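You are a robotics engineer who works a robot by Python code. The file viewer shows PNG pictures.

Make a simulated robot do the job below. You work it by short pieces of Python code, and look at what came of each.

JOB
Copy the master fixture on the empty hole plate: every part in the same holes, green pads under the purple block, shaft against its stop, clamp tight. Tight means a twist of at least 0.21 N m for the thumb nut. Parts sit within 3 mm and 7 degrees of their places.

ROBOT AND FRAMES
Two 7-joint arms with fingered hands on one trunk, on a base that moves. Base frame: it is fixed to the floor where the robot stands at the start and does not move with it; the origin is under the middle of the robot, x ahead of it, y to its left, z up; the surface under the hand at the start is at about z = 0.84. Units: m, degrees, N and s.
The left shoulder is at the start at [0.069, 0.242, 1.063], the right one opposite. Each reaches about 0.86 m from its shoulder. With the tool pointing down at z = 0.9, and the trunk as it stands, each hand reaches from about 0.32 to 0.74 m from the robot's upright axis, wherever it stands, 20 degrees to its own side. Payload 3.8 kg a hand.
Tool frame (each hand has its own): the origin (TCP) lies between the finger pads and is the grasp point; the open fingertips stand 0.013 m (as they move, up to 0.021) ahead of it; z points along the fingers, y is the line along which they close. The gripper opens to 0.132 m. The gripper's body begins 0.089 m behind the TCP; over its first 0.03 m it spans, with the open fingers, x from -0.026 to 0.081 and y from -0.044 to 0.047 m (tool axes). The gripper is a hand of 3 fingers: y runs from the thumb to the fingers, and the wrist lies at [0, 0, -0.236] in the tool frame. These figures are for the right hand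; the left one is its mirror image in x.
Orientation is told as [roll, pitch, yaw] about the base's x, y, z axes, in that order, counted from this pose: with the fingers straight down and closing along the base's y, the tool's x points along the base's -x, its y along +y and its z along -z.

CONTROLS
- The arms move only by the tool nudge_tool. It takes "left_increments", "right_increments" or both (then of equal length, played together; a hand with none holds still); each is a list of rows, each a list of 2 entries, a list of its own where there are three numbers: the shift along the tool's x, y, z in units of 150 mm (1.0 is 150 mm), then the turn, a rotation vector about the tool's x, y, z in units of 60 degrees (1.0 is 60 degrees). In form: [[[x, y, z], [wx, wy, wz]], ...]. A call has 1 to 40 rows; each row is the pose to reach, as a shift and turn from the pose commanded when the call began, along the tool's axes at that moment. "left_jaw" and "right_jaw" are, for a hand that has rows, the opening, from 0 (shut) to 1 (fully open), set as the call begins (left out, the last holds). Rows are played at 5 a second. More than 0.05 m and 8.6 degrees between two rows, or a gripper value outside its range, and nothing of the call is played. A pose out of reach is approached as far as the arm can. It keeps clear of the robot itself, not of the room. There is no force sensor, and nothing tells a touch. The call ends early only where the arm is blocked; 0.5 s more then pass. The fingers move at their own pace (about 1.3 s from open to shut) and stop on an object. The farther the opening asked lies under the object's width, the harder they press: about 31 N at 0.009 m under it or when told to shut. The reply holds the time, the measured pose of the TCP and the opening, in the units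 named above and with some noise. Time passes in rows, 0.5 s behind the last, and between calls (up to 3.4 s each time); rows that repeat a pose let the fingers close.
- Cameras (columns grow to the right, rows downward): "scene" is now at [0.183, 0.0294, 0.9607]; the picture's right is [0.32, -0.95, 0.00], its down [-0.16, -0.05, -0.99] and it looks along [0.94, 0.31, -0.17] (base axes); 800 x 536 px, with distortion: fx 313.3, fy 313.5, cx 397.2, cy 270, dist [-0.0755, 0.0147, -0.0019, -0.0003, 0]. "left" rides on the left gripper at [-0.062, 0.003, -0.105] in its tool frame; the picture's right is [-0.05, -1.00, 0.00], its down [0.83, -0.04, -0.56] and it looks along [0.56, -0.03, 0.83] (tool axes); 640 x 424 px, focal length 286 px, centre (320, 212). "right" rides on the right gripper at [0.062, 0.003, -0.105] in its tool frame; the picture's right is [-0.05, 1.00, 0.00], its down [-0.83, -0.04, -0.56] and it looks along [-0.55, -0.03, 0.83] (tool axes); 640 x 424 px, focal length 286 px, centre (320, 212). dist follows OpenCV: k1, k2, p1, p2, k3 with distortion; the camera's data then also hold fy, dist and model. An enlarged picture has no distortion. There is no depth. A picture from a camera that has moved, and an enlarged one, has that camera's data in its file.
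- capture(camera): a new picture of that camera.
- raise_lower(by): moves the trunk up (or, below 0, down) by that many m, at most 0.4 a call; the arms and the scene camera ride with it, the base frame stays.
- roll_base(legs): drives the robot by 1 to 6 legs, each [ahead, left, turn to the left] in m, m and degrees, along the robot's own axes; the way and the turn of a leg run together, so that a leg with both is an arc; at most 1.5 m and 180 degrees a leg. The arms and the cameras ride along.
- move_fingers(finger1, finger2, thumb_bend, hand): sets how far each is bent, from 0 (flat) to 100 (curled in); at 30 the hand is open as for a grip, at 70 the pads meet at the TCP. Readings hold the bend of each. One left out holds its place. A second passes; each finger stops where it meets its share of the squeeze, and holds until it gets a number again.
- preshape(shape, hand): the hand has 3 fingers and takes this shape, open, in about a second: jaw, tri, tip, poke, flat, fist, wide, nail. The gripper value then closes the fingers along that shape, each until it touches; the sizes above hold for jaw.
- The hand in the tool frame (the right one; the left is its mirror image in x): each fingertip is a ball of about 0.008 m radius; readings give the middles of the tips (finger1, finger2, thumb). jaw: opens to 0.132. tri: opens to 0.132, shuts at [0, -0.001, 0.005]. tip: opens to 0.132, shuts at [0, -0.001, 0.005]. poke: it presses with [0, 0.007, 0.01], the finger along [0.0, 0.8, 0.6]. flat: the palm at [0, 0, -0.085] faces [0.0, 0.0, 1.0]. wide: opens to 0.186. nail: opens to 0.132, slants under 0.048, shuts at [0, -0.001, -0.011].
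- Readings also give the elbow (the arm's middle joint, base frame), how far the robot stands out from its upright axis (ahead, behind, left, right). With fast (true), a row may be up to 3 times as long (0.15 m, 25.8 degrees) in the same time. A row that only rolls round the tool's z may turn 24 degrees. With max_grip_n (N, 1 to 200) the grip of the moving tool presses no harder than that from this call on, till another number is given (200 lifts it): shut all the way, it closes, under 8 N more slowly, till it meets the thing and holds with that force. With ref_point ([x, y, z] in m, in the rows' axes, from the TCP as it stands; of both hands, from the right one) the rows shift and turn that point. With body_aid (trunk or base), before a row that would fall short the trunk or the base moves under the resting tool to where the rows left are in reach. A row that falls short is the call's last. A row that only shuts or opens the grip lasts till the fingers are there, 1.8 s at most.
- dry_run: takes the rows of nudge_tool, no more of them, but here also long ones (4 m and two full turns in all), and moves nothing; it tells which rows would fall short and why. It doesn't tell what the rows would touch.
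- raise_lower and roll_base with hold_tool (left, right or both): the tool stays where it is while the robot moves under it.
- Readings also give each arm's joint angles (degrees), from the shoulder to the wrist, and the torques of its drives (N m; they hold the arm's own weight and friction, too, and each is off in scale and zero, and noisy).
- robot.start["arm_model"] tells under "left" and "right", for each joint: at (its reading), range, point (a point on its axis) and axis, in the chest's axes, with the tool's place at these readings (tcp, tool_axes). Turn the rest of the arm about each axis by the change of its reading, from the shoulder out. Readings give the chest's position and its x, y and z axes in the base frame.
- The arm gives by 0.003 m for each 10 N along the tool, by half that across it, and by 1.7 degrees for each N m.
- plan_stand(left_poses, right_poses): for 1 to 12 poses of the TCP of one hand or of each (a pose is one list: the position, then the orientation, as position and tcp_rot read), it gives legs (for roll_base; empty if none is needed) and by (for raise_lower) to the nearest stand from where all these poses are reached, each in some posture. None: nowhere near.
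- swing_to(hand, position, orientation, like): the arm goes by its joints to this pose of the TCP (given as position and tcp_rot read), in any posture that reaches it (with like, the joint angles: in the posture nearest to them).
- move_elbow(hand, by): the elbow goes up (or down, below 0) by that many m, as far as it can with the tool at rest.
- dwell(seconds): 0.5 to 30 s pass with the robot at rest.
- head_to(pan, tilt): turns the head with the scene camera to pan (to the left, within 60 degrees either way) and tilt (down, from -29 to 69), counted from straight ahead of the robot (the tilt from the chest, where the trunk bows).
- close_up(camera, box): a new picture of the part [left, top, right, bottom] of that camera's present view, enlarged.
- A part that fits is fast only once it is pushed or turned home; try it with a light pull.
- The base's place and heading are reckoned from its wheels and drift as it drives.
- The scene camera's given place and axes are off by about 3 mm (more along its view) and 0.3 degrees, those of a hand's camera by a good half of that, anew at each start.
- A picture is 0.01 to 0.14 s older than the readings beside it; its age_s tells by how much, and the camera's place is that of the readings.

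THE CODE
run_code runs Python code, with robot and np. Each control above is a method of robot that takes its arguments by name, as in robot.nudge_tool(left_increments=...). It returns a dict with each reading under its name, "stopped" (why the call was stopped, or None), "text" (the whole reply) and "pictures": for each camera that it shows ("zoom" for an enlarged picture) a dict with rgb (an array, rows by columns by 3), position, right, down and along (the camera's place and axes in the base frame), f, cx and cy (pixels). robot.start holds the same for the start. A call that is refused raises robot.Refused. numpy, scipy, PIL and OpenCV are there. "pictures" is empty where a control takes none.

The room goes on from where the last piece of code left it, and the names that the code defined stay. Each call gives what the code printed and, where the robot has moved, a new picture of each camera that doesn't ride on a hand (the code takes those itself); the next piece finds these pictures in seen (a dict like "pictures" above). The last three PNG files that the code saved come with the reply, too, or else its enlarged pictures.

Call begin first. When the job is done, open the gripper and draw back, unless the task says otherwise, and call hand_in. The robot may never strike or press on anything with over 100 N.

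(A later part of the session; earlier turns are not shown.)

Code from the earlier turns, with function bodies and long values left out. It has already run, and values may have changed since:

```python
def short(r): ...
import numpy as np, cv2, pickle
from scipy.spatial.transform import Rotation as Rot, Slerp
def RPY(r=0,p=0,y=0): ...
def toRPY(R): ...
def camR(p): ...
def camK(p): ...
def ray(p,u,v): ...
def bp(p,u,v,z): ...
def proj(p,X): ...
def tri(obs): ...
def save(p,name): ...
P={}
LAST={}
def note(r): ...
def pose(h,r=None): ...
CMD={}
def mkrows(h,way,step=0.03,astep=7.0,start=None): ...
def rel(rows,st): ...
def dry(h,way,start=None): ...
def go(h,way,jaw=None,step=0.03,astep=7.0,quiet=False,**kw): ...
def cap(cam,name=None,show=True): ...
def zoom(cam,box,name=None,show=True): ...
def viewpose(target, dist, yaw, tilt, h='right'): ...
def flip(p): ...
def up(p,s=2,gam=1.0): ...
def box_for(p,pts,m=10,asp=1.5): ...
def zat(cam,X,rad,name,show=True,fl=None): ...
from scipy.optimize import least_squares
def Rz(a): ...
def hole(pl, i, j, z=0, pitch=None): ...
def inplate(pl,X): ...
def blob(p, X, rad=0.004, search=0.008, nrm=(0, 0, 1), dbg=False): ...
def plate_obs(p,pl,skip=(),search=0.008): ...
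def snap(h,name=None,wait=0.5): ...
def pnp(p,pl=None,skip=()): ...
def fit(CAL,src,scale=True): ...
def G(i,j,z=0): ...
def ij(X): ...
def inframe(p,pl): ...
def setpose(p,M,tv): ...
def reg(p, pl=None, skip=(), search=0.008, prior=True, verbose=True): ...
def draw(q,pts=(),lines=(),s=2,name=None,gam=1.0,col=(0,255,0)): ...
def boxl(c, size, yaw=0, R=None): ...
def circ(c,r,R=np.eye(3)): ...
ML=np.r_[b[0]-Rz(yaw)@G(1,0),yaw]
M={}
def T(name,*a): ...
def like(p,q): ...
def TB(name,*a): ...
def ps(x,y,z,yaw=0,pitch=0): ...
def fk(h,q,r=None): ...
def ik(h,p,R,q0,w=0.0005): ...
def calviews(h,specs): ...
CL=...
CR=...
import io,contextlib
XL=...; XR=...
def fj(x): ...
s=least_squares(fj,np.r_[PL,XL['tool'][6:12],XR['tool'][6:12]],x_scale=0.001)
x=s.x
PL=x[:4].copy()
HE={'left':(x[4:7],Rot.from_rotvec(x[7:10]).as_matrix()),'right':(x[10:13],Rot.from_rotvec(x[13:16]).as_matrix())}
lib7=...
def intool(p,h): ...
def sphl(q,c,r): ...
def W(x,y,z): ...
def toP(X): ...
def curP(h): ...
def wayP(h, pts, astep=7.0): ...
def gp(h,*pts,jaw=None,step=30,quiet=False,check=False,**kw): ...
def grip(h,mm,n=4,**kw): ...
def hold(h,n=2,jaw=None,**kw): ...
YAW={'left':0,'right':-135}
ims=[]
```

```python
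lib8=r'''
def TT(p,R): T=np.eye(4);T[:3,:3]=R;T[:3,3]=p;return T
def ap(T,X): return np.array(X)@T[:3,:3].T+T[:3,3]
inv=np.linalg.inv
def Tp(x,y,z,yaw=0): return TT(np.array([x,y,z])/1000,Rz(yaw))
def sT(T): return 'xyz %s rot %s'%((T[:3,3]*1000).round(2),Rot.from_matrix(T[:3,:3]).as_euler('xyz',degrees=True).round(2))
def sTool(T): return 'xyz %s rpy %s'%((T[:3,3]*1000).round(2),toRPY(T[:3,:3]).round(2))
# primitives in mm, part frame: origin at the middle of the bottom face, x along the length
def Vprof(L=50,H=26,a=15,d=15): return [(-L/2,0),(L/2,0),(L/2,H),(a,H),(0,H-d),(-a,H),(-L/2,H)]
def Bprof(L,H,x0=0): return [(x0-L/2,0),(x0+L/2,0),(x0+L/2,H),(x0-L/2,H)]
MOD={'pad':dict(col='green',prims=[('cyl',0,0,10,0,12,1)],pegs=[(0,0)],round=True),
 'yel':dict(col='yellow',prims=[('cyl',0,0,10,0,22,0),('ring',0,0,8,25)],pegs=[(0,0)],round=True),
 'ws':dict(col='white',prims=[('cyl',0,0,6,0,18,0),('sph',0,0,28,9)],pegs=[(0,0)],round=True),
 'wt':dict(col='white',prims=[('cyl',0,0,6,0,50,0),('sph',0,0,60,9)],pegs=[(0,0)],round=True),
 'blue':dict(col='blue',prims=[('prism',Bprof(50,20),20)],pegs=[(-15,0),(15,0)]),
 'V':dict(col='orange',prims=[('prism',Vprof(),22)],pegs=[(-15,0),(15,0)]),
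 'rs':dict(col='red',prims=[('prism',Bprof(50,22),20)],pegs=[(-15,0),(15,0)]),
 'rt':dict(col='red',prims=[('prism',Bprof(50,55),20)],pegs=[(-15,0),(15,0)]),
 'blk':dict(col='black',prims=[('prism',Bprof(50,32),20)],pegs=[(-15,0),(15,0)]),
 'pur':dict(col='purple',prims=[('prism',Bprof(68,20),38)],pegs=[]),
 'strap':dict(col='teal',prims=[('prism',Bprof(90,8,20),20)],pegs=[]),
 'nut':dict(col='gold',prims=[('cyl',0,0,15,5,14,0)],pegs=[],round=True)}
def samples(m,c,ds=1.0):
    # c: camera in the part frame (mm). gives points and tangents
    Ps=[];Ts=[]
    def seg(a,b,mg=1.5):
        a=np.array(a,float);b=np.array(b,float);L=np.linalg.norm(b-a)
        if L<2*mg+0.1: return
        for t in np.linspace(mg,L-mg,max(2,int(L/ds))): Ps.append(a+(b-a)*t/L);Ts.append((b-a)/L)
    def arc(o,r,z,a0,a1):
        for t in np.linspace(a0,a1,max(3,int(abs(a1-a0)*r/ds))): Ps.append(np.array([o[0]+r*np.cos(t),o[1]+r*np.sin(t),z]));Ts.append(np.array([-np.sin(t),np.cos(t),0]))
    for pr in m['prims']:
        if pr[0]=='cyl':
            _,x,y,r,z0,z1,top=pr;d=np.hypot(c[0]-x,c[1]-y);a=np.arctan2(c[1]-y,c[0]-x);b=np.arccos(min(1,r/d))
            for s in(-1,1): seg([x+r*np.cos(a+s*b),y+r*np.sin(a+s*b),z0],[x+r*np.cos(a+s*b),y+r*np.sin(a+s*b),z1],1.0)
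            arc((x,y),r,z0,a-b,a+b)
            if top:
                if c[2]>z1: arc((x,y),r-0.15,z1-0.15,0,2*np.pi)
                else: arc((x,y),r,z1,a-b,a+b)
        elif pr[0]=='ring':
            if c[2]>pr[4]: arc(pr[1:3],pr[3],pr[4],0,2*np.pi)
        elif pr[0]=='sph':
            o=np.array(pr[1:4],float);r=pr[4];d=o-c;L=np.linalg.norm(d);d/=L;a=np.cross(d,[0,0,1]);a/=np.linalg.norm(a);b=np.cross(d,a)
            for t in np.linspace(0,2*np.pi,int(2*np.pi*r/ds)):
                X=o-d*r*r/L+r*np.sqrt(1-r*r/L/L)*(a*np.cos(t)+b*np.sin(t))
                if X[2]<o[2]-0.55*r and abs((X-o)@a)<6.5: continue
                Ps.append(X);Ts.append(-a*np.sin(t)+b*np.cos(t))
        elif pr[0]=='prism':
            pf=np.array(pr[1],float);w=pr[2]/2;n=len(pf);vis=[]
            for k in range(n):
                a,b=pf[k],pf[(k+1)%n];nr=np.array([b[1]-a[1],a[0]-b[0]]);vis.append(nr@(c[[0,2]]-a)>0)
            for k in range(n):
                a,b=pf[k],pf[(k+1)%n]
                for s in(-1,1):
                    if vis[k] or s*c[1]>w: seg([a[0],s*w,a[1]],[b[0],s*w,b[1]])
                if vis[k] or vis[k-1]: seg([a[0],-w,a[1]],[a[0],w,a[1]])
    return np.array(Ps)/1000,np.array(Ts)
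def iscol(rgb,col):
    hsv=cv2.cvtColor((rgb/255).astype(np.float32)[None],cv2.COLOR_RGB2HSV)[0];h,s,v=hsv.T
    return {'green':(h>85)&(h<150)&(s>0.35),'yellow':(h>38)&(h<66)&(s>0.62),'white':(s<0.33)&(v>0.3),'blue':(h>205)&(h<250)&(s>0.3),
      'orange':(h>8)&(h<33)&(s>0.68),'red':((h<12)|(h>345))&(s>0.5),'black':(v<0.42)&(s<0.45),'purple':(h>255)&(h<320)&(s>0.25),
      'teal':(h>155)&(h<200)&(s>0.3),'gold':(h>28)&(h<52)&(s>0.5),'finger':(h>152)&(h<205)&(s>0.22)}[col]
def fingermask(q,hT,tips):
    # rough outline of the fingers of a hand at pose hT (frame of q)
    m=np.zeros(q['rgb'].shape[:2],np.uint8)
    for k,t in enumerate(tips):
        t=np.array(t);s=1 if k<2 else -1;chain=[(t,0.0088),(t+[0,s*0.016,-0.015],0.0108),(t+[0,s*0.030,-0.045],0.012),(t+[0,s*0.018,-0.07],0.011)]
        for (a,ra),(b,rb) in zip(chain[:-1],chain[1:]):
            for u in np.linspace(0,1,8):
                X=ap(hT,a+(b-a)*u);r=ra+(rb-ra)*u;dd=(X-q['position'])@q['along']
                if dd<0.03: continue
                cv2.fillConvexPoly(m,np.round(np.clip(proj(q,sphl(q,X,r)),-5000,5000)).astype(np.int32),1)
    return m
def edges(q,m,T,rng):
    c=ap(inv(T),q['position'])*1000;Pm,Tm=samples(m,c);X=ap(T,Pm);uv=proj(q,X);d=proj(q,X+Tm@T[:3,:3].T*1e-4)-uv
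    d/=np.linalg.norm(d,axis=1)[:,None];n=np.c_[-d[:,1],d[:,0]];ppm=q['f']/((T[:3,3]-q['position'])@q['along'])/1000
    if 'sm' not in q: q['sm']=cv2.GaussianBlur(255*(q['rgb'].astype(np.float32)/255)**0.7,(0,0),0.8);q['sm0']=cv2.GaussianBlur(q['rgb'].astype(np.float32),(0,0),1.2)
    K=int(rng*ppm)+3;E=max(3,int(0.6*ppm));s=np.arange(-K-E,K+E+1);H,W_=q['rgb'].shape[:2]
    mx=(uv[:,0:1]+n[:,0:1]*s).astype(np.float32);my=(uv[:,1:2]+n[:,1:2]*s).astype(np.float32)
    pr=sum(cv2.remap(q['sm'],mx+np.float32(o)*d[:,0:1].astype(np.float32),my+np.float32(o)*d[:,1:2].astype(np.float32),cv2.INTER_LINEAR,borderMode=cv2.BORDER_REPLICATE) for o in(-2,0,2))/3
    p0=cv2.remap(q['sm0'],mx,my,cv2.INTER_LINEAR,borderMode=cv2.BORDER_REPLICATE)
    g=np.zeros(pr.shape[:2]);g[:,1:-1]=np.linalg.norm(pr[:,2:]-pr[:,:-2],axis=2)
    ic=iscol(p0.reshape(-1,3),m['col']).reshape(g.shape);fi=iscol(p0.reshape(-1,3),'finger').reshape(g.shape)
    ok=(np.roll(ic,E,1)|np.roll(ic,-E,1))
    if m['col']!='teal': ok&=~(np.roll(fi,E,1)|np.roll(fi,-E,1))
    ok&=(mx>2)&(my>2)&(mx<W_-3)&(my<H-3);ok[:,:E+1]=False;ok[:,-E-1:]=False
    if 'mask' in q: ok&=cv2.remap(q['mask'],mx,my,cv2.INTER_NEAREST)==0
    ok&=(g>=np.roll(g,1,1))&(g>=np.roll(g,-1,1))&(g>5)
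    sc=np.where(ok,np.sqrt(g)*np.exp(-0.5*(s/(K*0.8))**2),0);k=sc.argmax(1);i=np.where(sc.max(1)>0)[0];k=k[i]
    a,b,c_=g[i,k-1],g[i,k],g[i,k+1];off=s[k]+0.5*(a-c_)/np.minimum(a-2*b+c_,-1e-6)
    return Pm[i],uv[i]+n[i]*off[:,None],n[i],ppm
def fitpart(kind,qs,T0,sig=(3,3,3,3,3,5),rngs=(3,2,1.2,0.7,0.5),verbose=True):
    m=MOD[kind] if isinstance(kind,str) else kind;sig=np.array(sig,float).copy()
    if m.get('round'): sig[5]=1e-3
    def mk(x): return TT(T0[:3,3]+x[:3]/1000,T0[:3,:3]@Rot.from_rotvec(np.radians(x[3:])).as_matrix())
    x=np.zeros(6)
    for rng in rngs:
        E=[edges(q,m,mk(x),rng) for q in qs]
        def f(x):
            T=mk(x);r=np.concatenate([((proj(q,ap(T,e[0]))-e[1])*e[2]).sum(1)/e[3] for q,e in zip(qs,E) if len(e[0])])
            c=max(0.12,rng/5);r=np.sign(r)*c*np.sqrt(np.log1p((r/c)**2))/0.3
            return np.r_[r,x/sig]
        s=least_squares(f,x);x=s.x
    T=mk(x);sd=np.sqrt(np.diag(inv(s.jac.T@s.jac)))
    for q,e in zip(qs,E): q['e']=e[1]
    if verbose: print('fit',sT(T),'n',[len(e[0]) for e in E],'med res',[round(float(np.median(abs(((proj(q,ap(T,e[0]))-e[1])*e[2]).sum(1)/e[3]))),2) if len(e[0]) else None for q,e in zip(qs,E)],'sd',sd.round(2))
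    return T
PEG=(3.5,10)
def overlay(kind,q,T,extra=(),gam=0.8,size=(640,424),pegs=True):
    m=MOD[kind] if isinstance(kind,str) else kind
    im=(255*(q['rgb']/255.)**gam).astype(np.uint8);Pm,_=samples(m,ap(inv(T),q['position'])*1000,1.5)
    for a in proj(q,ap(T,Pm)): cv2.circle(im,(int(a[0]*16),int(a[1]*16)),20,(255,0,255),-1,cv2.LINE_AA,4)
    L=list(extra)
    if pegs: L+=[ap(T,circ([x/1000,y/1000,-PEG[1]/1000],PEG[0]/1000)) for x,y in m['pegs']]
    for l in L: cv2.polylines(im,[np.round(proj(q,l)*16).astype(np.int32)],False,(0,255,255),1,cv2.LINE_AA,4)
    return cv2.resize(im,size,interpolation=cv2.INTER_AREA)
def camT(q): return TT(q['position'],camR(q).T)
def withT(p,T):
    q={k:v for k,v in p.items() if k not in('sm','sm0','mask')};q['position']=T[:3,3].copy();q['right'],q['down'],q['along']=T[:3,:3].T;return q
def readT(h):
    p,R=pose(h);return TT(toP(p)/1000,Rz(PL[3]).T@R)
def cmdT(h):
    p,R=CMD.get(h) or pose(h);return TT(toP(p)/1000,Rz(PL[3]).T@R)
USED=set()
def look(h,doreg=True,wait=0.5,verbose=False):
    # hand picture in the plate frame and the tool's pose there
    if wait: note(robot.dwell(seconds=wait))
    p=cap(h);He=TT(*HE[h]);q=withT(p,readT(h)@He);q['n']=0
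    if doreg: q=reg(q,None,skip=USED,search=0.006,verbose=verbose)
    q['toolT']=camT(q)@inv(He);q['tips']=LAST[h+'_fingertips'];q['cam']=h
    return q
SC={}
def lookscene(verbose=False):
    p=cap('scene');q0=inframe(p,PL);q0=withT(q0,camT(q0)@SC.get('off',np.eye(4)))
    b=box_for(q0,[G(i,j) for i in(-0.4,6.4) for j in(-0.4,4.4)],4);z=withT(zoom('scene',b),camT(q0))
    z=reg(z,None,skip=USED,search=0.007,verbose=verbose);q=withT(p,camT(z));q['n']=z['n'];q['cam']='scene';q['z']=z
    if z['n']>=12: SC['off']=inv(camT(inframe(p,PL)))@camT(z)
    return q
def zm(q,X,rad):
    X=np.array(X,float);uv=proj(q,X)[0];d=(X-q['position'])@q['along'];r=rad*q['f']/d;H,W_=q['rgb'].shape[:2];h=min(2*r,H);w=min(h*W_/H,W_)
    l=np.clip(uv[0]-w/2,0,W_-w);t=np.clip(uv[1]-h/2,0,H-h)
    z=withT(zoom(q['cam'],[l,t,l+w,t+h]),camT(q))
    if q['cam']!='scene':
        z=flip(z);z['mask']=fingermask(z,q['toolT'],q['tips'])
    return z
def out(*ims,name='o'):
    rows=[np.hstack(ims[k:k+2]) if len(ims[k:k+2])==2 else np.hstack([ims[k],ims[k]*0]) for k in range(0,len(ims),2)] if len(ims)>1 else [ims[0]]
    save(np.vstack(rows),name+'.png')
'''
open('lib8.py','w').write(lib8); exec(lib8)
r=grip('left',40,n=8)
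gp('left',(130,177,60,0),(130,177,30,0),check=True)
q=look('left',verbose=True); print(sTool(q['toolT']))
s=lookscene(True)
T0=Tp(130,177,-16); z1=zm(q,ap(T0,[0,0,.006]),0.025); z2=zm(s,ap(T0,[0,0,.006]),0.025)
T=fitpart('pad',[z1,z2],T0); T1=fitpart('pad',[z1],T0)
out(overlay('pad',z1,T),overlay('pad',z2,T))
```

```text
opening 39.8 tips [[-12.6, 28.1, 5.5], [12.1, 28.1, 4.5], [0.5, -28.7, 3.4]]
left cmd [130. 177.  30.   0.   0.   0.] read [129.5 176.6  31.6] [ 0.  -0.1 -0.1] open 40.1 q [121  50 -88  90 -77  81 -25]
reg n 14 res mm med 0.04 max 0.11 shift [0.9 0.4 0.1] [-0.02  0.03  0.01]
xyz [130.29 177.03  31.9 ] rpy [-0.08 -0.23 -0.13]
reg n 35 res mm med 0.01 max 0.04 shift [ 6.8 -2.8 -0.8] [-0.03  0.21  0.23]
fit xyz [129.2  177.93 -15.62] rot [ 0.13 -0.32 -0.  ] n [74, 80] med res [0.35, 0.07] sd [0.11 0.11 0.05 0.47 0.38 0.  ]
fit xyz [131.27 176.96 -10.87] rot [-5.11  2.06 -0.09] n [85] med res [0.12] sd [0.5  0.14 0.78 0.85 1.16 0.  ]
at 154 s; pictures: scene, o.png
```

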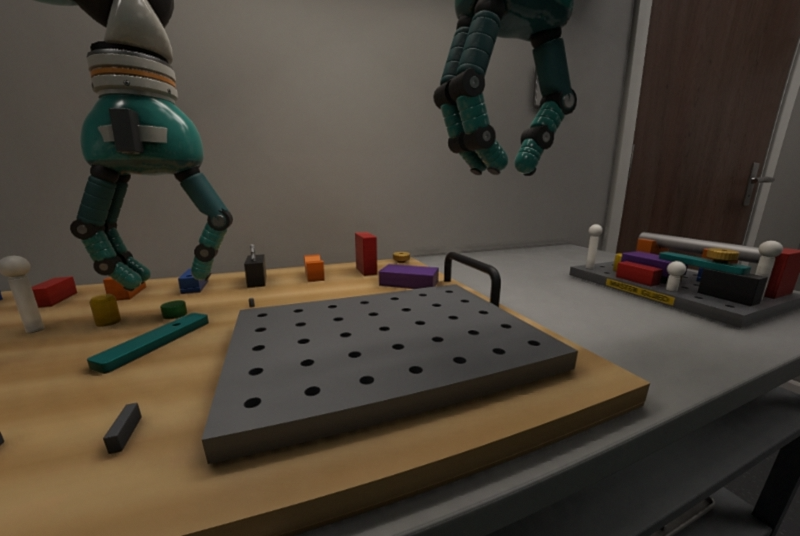

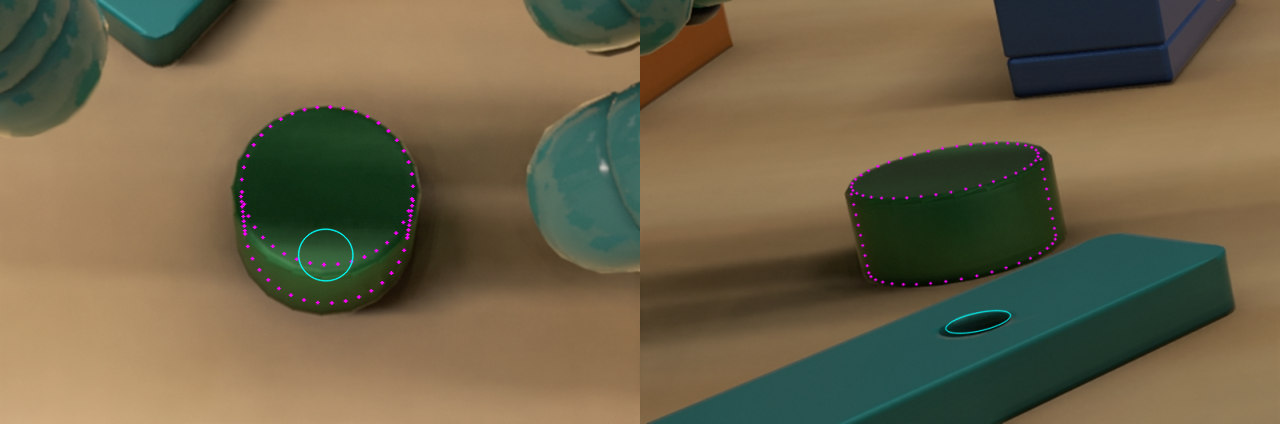

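```python
MOD['pad']['prims']=[('cyl',0,0,11,0,11.3,1)]
T=fitpart('pad',[z1,z2],T0); T1=fitpart('pad',[z1],T0); Tpad=T
ims=[overlay('pad',z1,T),overlay('pad',z2,T)]
# other parts seen from the scene camera, at their assumed places
for k,T0 in (('yel',Tp(130,235,-16)),('ws',Tp(50,293,-16))):
    z=zm(s,ap(T0,[0,0,.016]),0.028); Tk=fitpart(k,[z],T0,sig=(.5,1,.3,.3,.3,1)); ims.append(overlay(k,z,Tk))
out(*ims)
im=up(M['m4z'],2); L=[]
for k,T0 in (('yel',Tp(0,0,0)),('yel',Tp(-30,60,0)),('wt',Tp(-60,90,0)),('blue',Tp(45,60,0)),('V',Tp(45,60,20)),('blue',Tp(45,-30,0)),('V',Tp(45,-30,20)),('rs',Tp(-60,15,0,90)),('rt',Tp(45,-90,0)),('pur',Tp(-30,15,12,90)),('strap',Tp(-30,-60,32,90)),('nut',Tp(-30,-60,40))):
    im['rgb']=overlay(k,im,T0,gam=1,size=(1280,848),pegs=False)
save(im,'d1.png')
```

```text
fit xyz [129.92 177.85 -15.58] rot [-0.26 -1.72  0.  ] n [79, 79] med res [0.1, 0.08] sd [0.09 0.09 0.05 0.5  0.36 0.  ]
fit xyz [128.32 177.49 -18.85] rot [-1.34 -2.48  0.03] n [87] med res [0.07] sd [0.5  0.18 0.78 1.04 1.07 0.  ]
fit xyz [130.61 235.54 -15.26] rot [-0.03  0.22 -0.  ] n [61] med res [0.13] sd [0.44 0.26 0.14 0.28 0.26 0.  ]
Traceback (most recent call last):
  File "code33", line 7, in <module>
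    z=zm(s,ap(T0,[0,0,.016]),0.028); Tk=fitpart(k,[z],T0,sig=(.5,1,.3,.3,.3,1)); ims.append(overlay(k,z,Tk))
                                        ~~~~~~~^^^^^^^^^^^^^^^^^^^^^^^^^^^^^^^^
ValueError: need at least one array to concatenate
at 154 s; pictures: 256_zoom.png, 257_zoom.png
```

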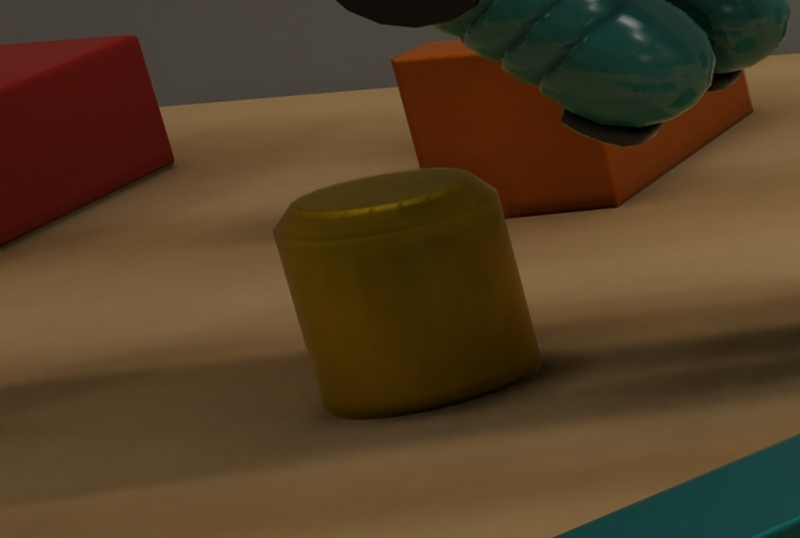

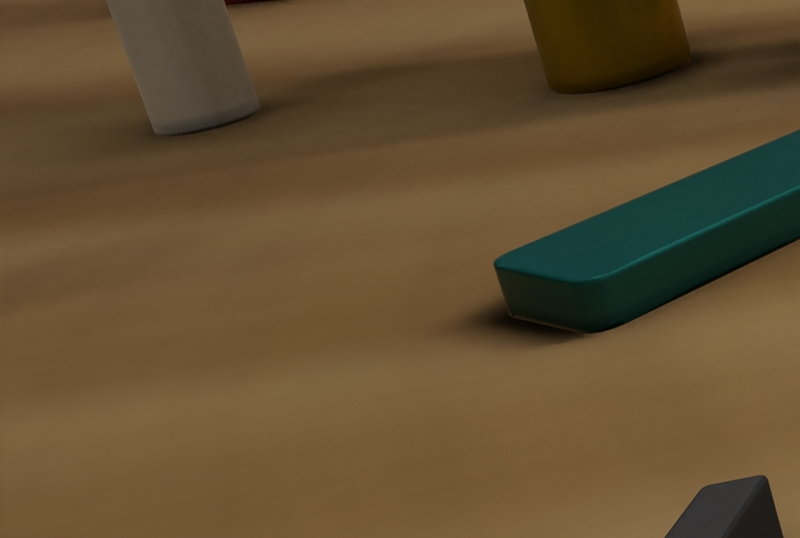

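```python
TARGETS=[('yel',Tp(0,0,0)),('yel',Tp(0,30,0)),('yel',Tp(-30,60,0)),('wt',Tp(-60,90,0)),('wt',Tp(0,-90,0)),('ws',Tp(-60,-30,0)),('blue',Tp(45,60,0)),('V',Tp(45,60,20)),('blue',Tp(45,-30,0)),('V',Tp(45,-30,20)),('rs',Tp(-60,15,0,90)),('rt',Tp(45,-90,0)),('pur',Tp(-30,15,12,90)),('blk',Tp(-30,-75,0,90)),('strap',Tp(-30,-60,32,90)),('nut',Tp(-30,-60,40))]
def allover(q,s=2):
    im=up(q,s);sz=im['rgb'].shape[1::-1]
    for k,T0 in TARGETS: im['rgb']=overlay(k,im,T0,gam=1,size=sz,pegs=False)
    return im['rgb']
save(allover(M['m4z']),'d1.png')
# register the first scene zoom of the master by hand-picked holes
q=inframe(P['z0'],ML); Xp=np.array([G(0,1),G(1,0),G(5,0),G(6,0),G(4,1),G(0,0,.060),G(4,0,.028),G(6,2,.060)]); uv=np.array([(164,298),(167,334),(419.5,417),(495,441.5),(399,370.5),(109,169.5),(353,320),(604,226.5)],float)
rv,tv=cv2.solvePnPRefineLM(Xp,uv,camK(q),None,cv2.Rodrigues(camR(q))[0],(-camR(q)@q['position']).reshape(3,1)); M['z0']=setpose(q,cv2.Rodrigues(rv)[0],tv[:,0]); print(proj(M['z0'],Xp)-uv)
save(allover(M['z0'],1.6),'d2.png')
```

```text
[[ 0.2144 -0.2207]
 [-0.4227 -0.2779]
 [ 0.1571 -0.1666]
 [-0.3259 -0.0311]
 [ 0.3392 -0.1912]
 [-0.2946  0.7411]
 [-0.0392 -0.2911]
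 [ 0.3562  0.4299]]
at 154 s; pictures: d1.png, d2.png
```

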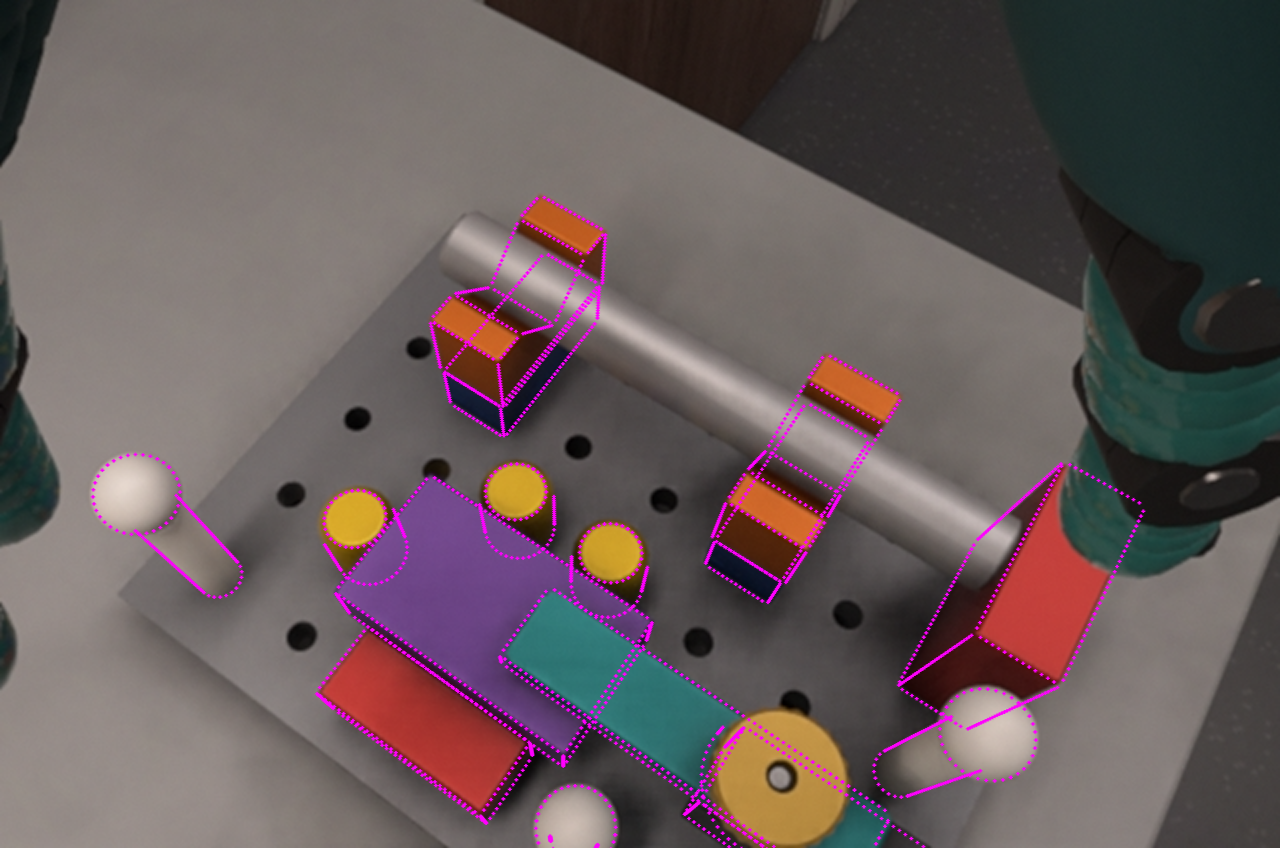

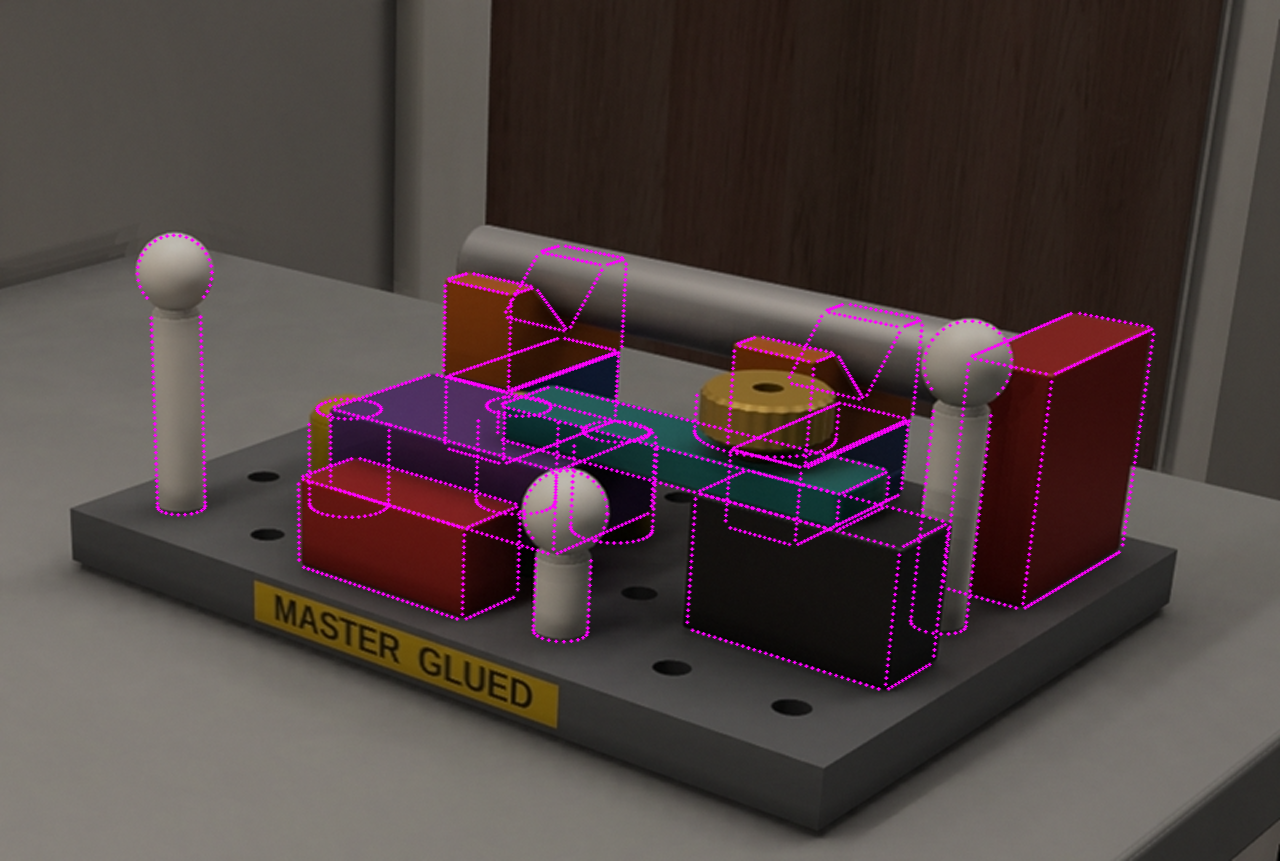

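```python
lib9=r'''
def goT(h,*Ts,step=30,jaw=None,**kw):
    way=[(W(*(T[:3,3]*1000)),Rz(PL[3])@T[:3,:3]) for T in Ts]
    r=go(h,way,step=step/1000,jaw=None if jaw is None else min(1,jaw/132),quiet=True,**kw)
    YAW[h]=curP(h)[3]
    if r['stopped']: raise RuntimeError('stopped: '+str(r['stopped']))
    return r
def toolT(x,y,z,yaw=0,pitch=0,roll=0): return TT(np.array([x,y,z])/1000,RPY(roll,pitch,yaw))
def shifted(T,d): T=T.copy();T[:3,3]+=np.array(d)/1000;return T
def diffT(A,B_): return (A[:3,3]-B_[:3,3])*1000,np.degrees(Rot.from_matrix(A[:3,:3]@B_[:3,:3].T).as_rotvec())
def corrected(h,actual,target,gain=1.0,rgain=1.0):
    # command that should bring the tool from actual to target
    C=cmdT(h);d,a=diffT(target,actual)
    return TT(C[:3,3]+gain*d/1000,Rot.from_rotvec(np.radians(a*rgain)).as_matrix()@C[:3,:3])
def servo(h,target,tol=0.35,n=4,doreg=True,step=10,ztol=None,atol=0.6):
    for k in range(n+1):
        q=look(h,doreg);d,a=diffT(q['toolT'],target);print(' servo n',q['n'],'err',d.round(2),a.round(2))
        if (np.abs(d[:2]).max()<tol and abs(d[2])<(ztol or 2*tol) and np.abs(a).max()<atol) or k==n: break
        goT(h,corrected(h,q['toolT'],target,1.0 if k==0 or np.linalg.norm(d)>2 else 0.8),step=step)
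    return q
'''
open('lib9.py','w').write(lib9); exec(lib9)
q=servo('left',toolT(129.9,176,8))
q=servo('left',toolT(129.9,176,-1.0),step=4,n=2,tol=0.6,ztol=0.5)
s=lookscene(); z1=zm(q,ap(Tpad,[0,0,.006]),0.025); z2=zm(s,ap(Tpad,[0,0,.008]),0.025)
out(overlay('pad',z1,Tpad),overlay('pad',z2,Tpad,[sphl(z2,ap(q['toolT'],t),0.008) for t in q['tips']]))
```

```text
servo n 14 err [ 0.34  1.04 24.01] [-0.08 -0.22 -0.14]
 servo n 12 err [ 0.95  0.38 -0.55] [ 0.13  0.34 -0.13]
 servo n 12 err [ 0.65 -0.64 -0.52] [-0.06 -0.14 -0.12]
 servo n 12 err [-0.39 -0.26 -0.53] [-0.05 -0.14  0.4 ]
 servo n 12 err [-1.29  0.11 -0.52] [-0.07 -0.15 -0.1 ]
 servo n 12 err [-1.2   0.1   8.48] [-0.06 -0.14 -0.11]
 servo n 11 err [-0.24 -0.12  0.31] [ 0.12  0.31 -0.1 ]
at 161 s; pictures: scene, o.png
```

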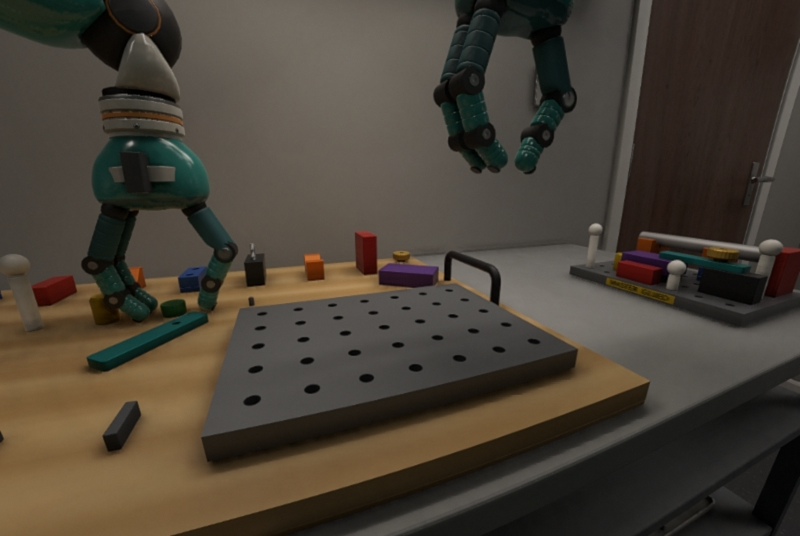

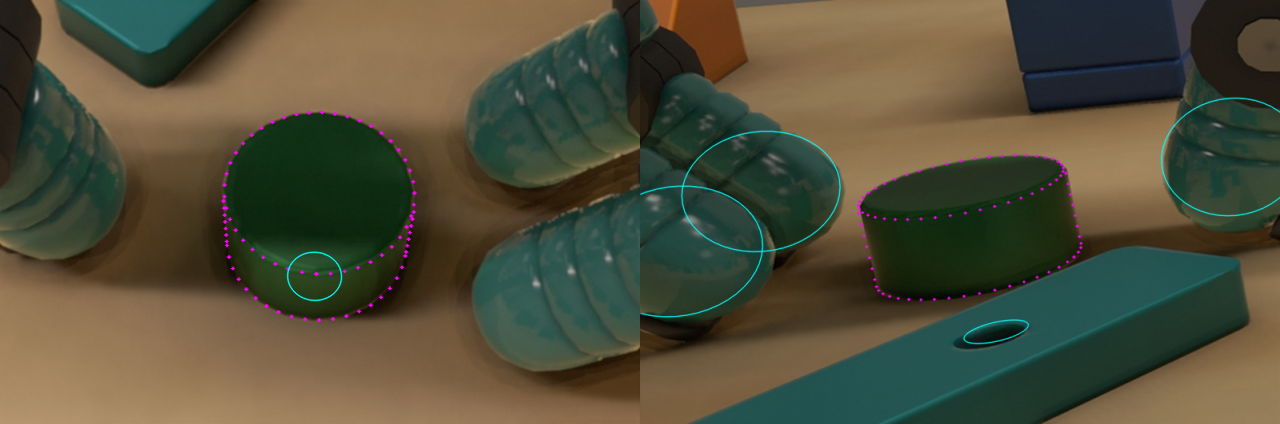

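```python
r=grip('left',0,n=6,max_grip_n=10)
q=look('left'); print(sTool(q['toolT'])); z1=zm(q,ap(Tpad,[0,0,.006]),0.025); Tg=fitpart('pad',[z1],Tpad,sig=(1,1,.3,2,2,1))
IH=inv(q['toolT'])@Tg; im1=overlay('pad',z1,Tg)
C=cmdT('left'); goT('left',shifted(C,[0,0,20]),step=3); goT('left',shifted(C,[0,0,40]),step=10); print(LAST['left_opening'],LAST['left_fingertips'])
q=look('left'); s=lookscene(); T0=q['toolT']@IH
z1=zm(q,ap(T0,[0,0,.004]),0.025); z2=zm(s,ap(T0,[0,0,.002]),0.022); T=fitpart('pad',[z1,z2],T0); print('pred',sT(T0))
out(im1,overlay('pad',z1,T),overlay('pad',z2,T))
```

```text
opening 15.8 tips [[-12.1, 15.3, 4.7], [12.7, 15.3, 5.2], [0.2, -15.6, 4.1]]
xyz [129.58 175.99  -0.63] rpy [ 0.14  0.35 -0.11]
fit xyz [129.87 178.41 -15.65] rot [-0.07 -2.98  0.01] n [41] med res [0.06] sd [0.24 0.25 0.28 1.36 0.69 0.  ]
0.014 [[-0.0119, 0.015, 0.0049], [0.0127, 0.0153, 0.0052], [-0.0003, -0.0152, 0.0039]]
fit xyz [129.97 177.15  24.85] rot [-1.74 -1.27 -0.01] n [38, 40] med res [0.06, 0.11] sd [0.21 0.15 0.12 0.77 0.75 0.  ]
pred xyz [130.04 177.62  24.93] rot [-0.11 -3.01  0.02]
at 167 s; pictures: scene, o.png
```

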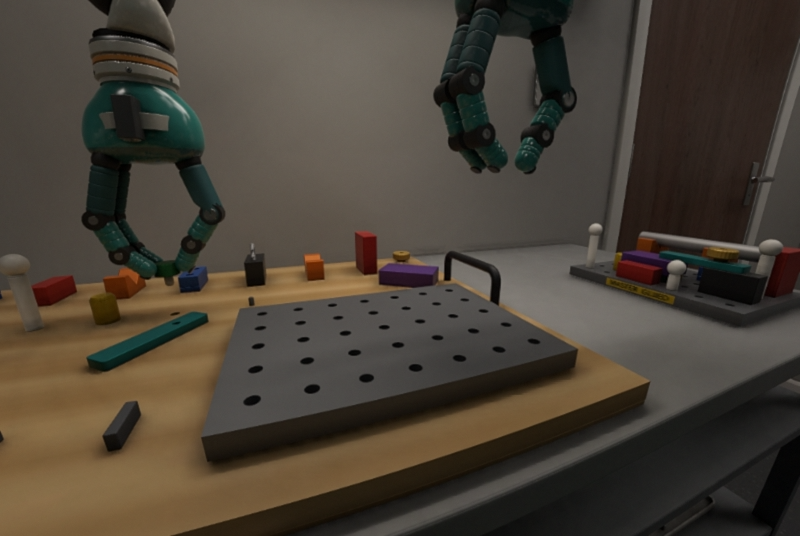

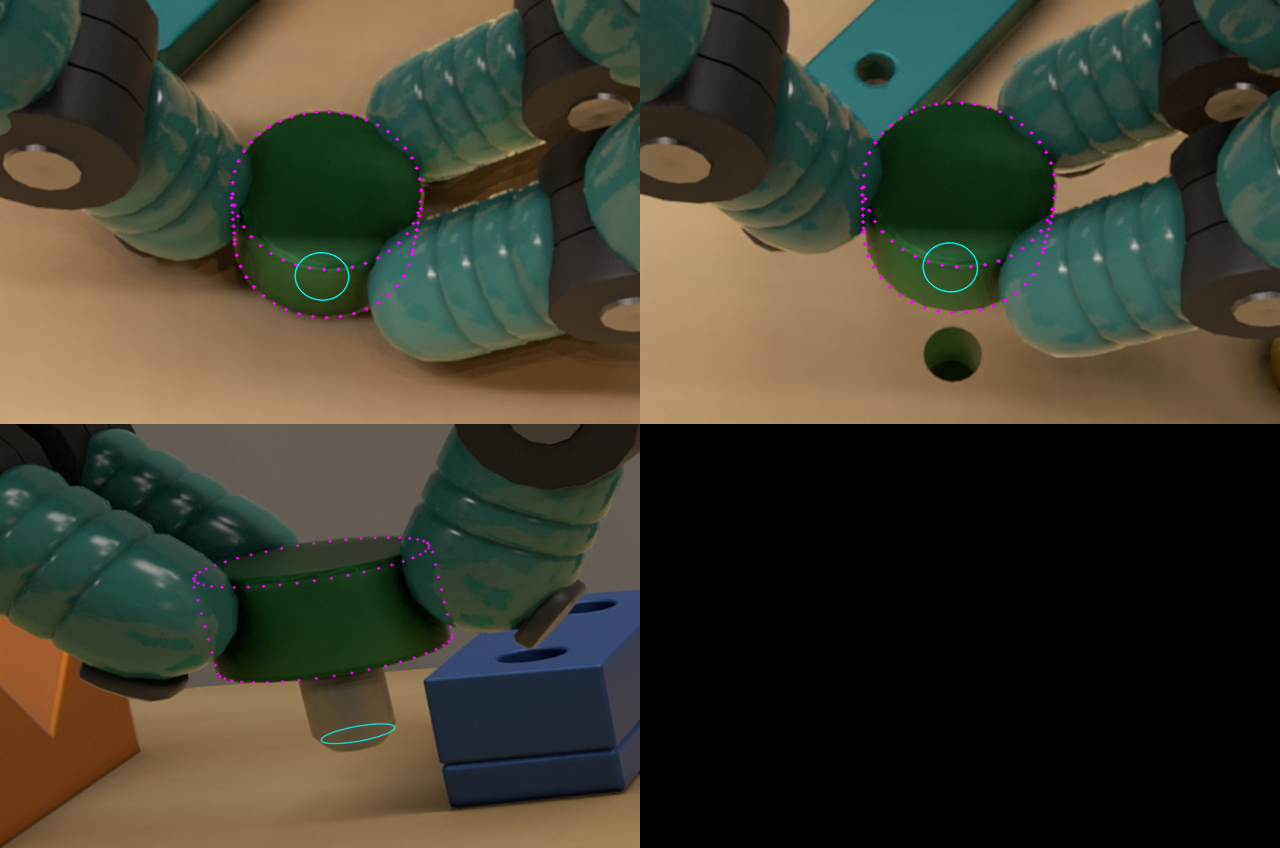

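```python
lib10=r'''
PEG=(4.0,11.0)
def pegl(q,T,m):
    L=[]
    for x,y in m['pegs']:
        c=ap(inv(T),q['position'])*1000;r=PEG[0];a=np.arctan2(c[1]-y,c[0]-x);b=np.arccos(r/np.hypot(c[0]-x,c[1]-y))
        for s in(-1,1): L.append(ap(T,np.array([[x+r*np.cos(a+s*b),y+r*np.sin(a+s*b),z] for z in(-1,-PEG[1]+1.5)])/1000))
    return L
def holel(T,m): return [circ(ap(T,[x/1000,y/1000,0]),0.0042) for x,y in m['pegs']]
HELD={}
def measure(h,tgt=None,use=('own','scene'),sig=(1.5,1.5,1.5,2.5,2.5,2.5),show=True,rngs=(2,1.2,0.7,0.5),update=True,name='o'):
    kind,IH=HELD[h];m=MOD[kind];q=look(h);T0=q['toolT']@IH;qs=[]
    Pm,_=samples(m,np.array([-200.,50,100]));zt=Pm[:,2].max();lo=-0.012 if m['pegs'] else -0.004
    c=ap(T0,[(Pm[:,0].max()+Pm[:,0].min())/2,0,(zt+lo)/2]);rad=max((zt-lo)/2+0.009,np.ptp(Pm[:,0])/2*0.9+0.008,0.022)
    if 'own' in use: qs.append(zm(q,c,rad))
    if 'scene' in use:
        s=lookscene();z=zm(s,c,rad);z['mask']=fingermask(z,q['toolT'],q['tips']) if m['col'] in('black','teal') else np.zeros(z['rgb'].shape[:2],np.uint8);qs.append(z)
    if 'other' in use:
        o=look('left' if h=='right' else 'right',wait=0);z=zm(o,c,rad);qs.append(z)
    print('holes',q['n'],s['n'] if 'scene' in use else '',o['n'] if 'other' in use else '','pred',sT(T0))
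    T=fitpart(kind,qs,T0,sig=sig,rngs=rngs)
    if update: HELD[h]=(kind,inv(q['toolT'])@T)
    if tgt is not None: print('peg tips off',[((ap(T,[x/1000,y/1000,-PEG[1]/1000])-ap(tgt,[x/1000,y/1000,0]))*1000).round(2) for x,y in m['pegs']])
    if show: out(*[overlay(kind,z,T,pegl(z,T,m)+(holel(tgt,m) if tgt is not None else []),pegs=False) for z in qs],name=name)
    global LQ;LQ=qs
    return q,T
def toolfor(h,Tpart):
    # tool pose that puts the held part at Tpart; round parts keep the tool's present yaw
    kind,IH=HELD[h]
    if MOD[kind].get('round'):
        cur=(cmdT(h)@IH)[:3,:3];z=cur[:,2];v=np.cross(z,Tpart[:3,2]);Tpart=TT(Tpart[:3,3],Rot.from_rotvec(v).as_matrix()@cur)
    return Tpart@inv(IH)
'''
open('lib10.py','w').write(lib10); exec(lib10)
HELD['left']=('pad',inv(q['toolT'])@T); print(sT(HELD['left'][1]))
tgt=Tp(-30,30,0)
gp('left',(130,177,60,0),(-30,28,60,0),(-30,28,34,0),check=True)
q,T=measure('left',tgt)
```

```text
xyz [-0.31  1.91 15.11] rot [178.16   1.58 179.9 ]
left cmd [-30.  28.  34.   0.   0.   0.] read [-29.6  28.   34.7] [-0.1 -0.3 -0.1] open 13.7 q [129  31 -88 105 -75  76   9]
holes 19 26  pred xyz [-30.65  30.55  19.2 ] rot [-1.95 -1.68 -0.01]
fit xyz [-30.62  30.81  19.46] rot [-1.89 -1.19 -0.02] n [58, 58] med res [0.1, 0.07] sd [0.08 0.1  0.06 0.67 0.38 0.  ]
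peg tips off [array([-0.39,  0.45,  8.47])]
at 170 s; pictures: scene, o.png
```

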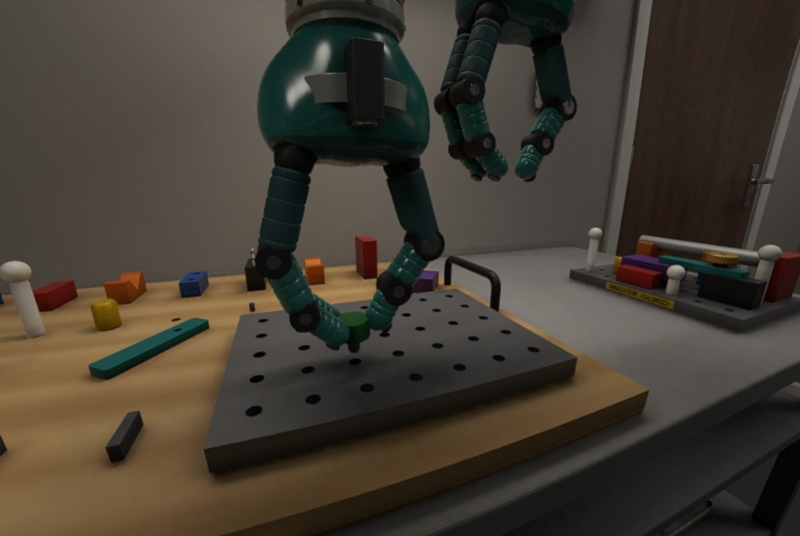

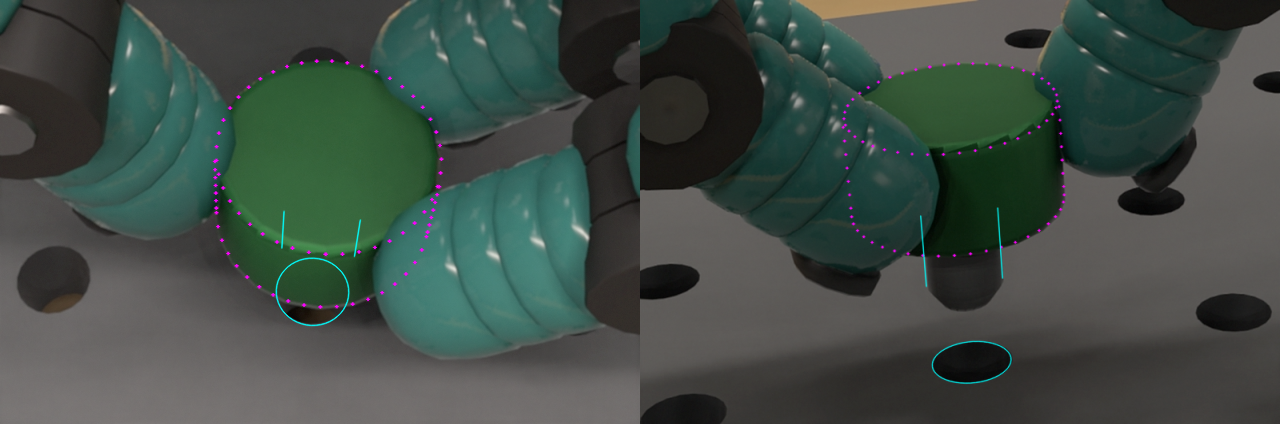

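```python
q=servo('left',toolfor('left',shifted(tgt,[0,0,13.5])),tol=0.6,n=3,step=4,ztol=1,atol=1)
goT('left',corrected('left',q['toolT'],toolfor('left',shifted(tgt,[0,0,5])),rgain=0),step=1.5)
q,T=measure('left',tgt); print(sT(HELD['left'][1]),LAST['left_joint torques'])
```

```text
servo n 19 err [-0.73  1.33  6.1 ] [-1.89 -1.2  -0.11]
 servo n 19 err [ 0.87 -0.82 -0.42] [ 0.21  0.05 -0.15]
 servo n 19 err [ 0.31  0.59 -0.42] [ 0.18  0.01 -0.13]
holes 19 23  pred xyz [-30.09  30.06   5.05] rot [ 0.22  0.07 -0.08]
fit xyz [-29.95  29.82   5.17] rot [ 2.06 -0.39 -0.09] n [60, 59] med res [0.11, 0.06] sd [0.09 0.1  0.07 0.73 0.4  0.  ]
peg tips off [array([ 0.13,  0.22, -5.83])]
xyz [-0.49  1.93 14.73] rot [-179.94    1.54  179.91] [10.69, 4.65, 7.15, -0.68, 0.1, 0.01, -0.01]
at 174 s; pictures: scene, o.png
```

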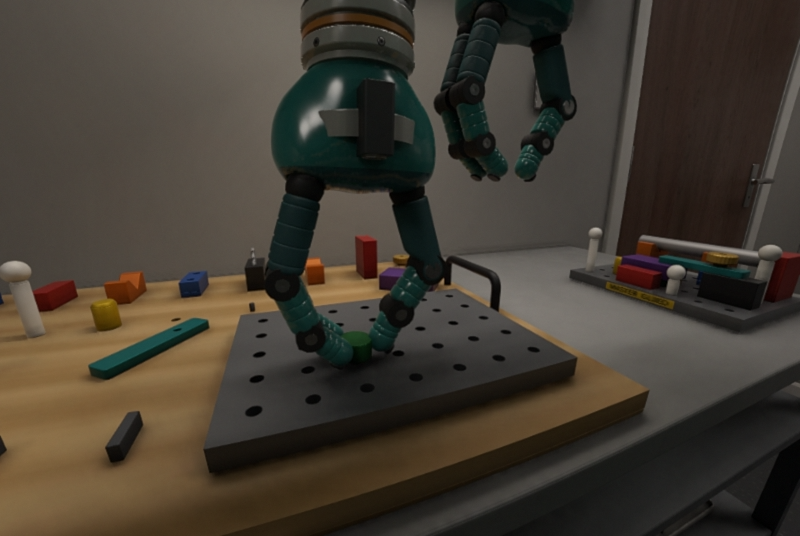

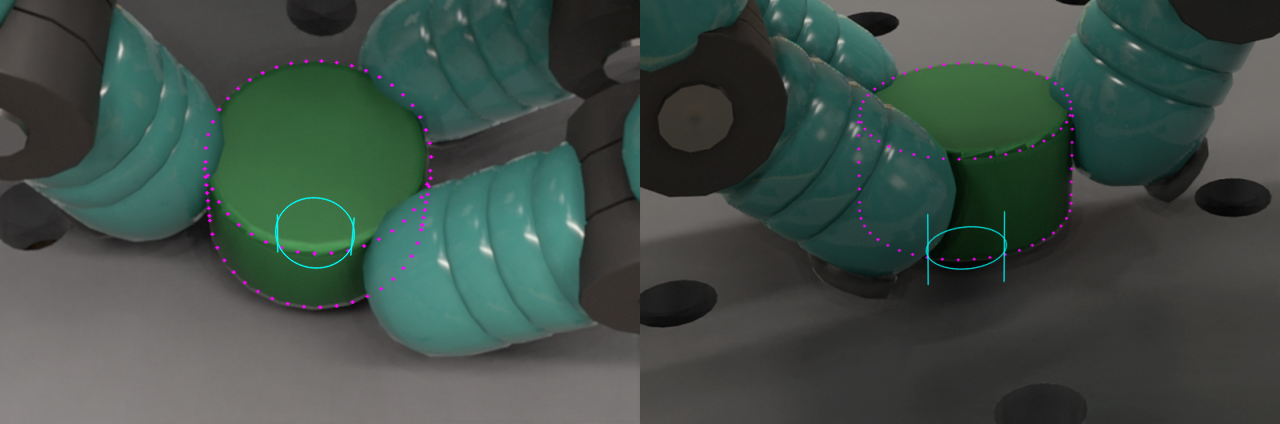

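```python
goT('left',shifted(cmdT('left'),[0,0,-5.7]),step=1.5)
q,T=measure('left',tgt,show=False)
r=grip('left',34,n=4)
goT('left',shifted(cmdT('left'),[0,0,30]),step=6)
USED.add((2,1))
def check(h,kind,tgt,use=('own','scene'),sig=(1.5,1.5,1.5,2,2,2),show=True,name='o',rngs=(2,1.2,0.7,0.5)):
    m=MOD[kind];Pm,_=samples(m,np.array([-200.,50,100]));zt=Pm[:,2].max();c=ap(tgt,[(Pm[:,0].max()+Pm[:,0].min())/2,0,zt/2]);rad=max(zt/2+0.01,np.ptp(Pm[:,0])/2*0.9+0.008,0.022);qs=[];q=None
    if 'own' in use: q=look(h);qs.append(zm(q,c,rad))
    if 'scene' in use: s=lookscene();qs.append(zm(s,c,rad))
    if 'other' in use: o=look('left' if h=='right' else 'right',wait=0);qs.append(zm(o,c,rad))
    T=fitpart(kind,qs,tgt,sig=sig,rngs=rngs);print('  off target',*[a.round(2) for a in diffT(T,tgt)])
    ims=[overlay(kind,z,T,pegs=False) for z in qs]
    if show: out(*ims,name=name)
    global LQ;LQ=qs
    return q,T,ims
q,T,_=check('left','pad',tgt)
# finger geometry, from the scene camera
s=lookscene(); zf=zm(s,ap(q['toolT'],[0,0,-0.03]),0.06); save(zf,'d1.png'); Tf=q['toolT']; print(q['tips'])
```

```text
holes 19 25  pred xyz [-30.03  29.23   1.45] rot [ 1.9  -0.47 -0.09]
fit xyz [-29.98  29.5    1.52] rot [ 2.27 -0.77 -0.1 ] n [61, 59] med res [0.08, 0.08] sd [0.08 0.09 0.06 0.63 0.38 0.  ]
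peg tips off [array([ 0.17, -0.07, -9.47])]
opening 35.0 tips [[-12.0, 25.0, 5.3], [12.0, 25.6, 5.5], [-0.2, -28.7, 3.6]]
fit xyz [-29.91  30.2    0.42] rot [ 0.15 -1.39 -0.  ] n [116, 121] med res [0.1, 0.1] sd [0.07 0.06 0.06 0.46 0.4  0.  ]
  off target [0.09 0.2  0.42] [ 0.15 -1.39  0.  ]
[[-0.012, 0.025, 0.0053], [0.012, 0.0256, 0.0055], [0.0009, -0.0275, 0.0033]]
at 180 s; pictures: scene, o.png, d1.png
```

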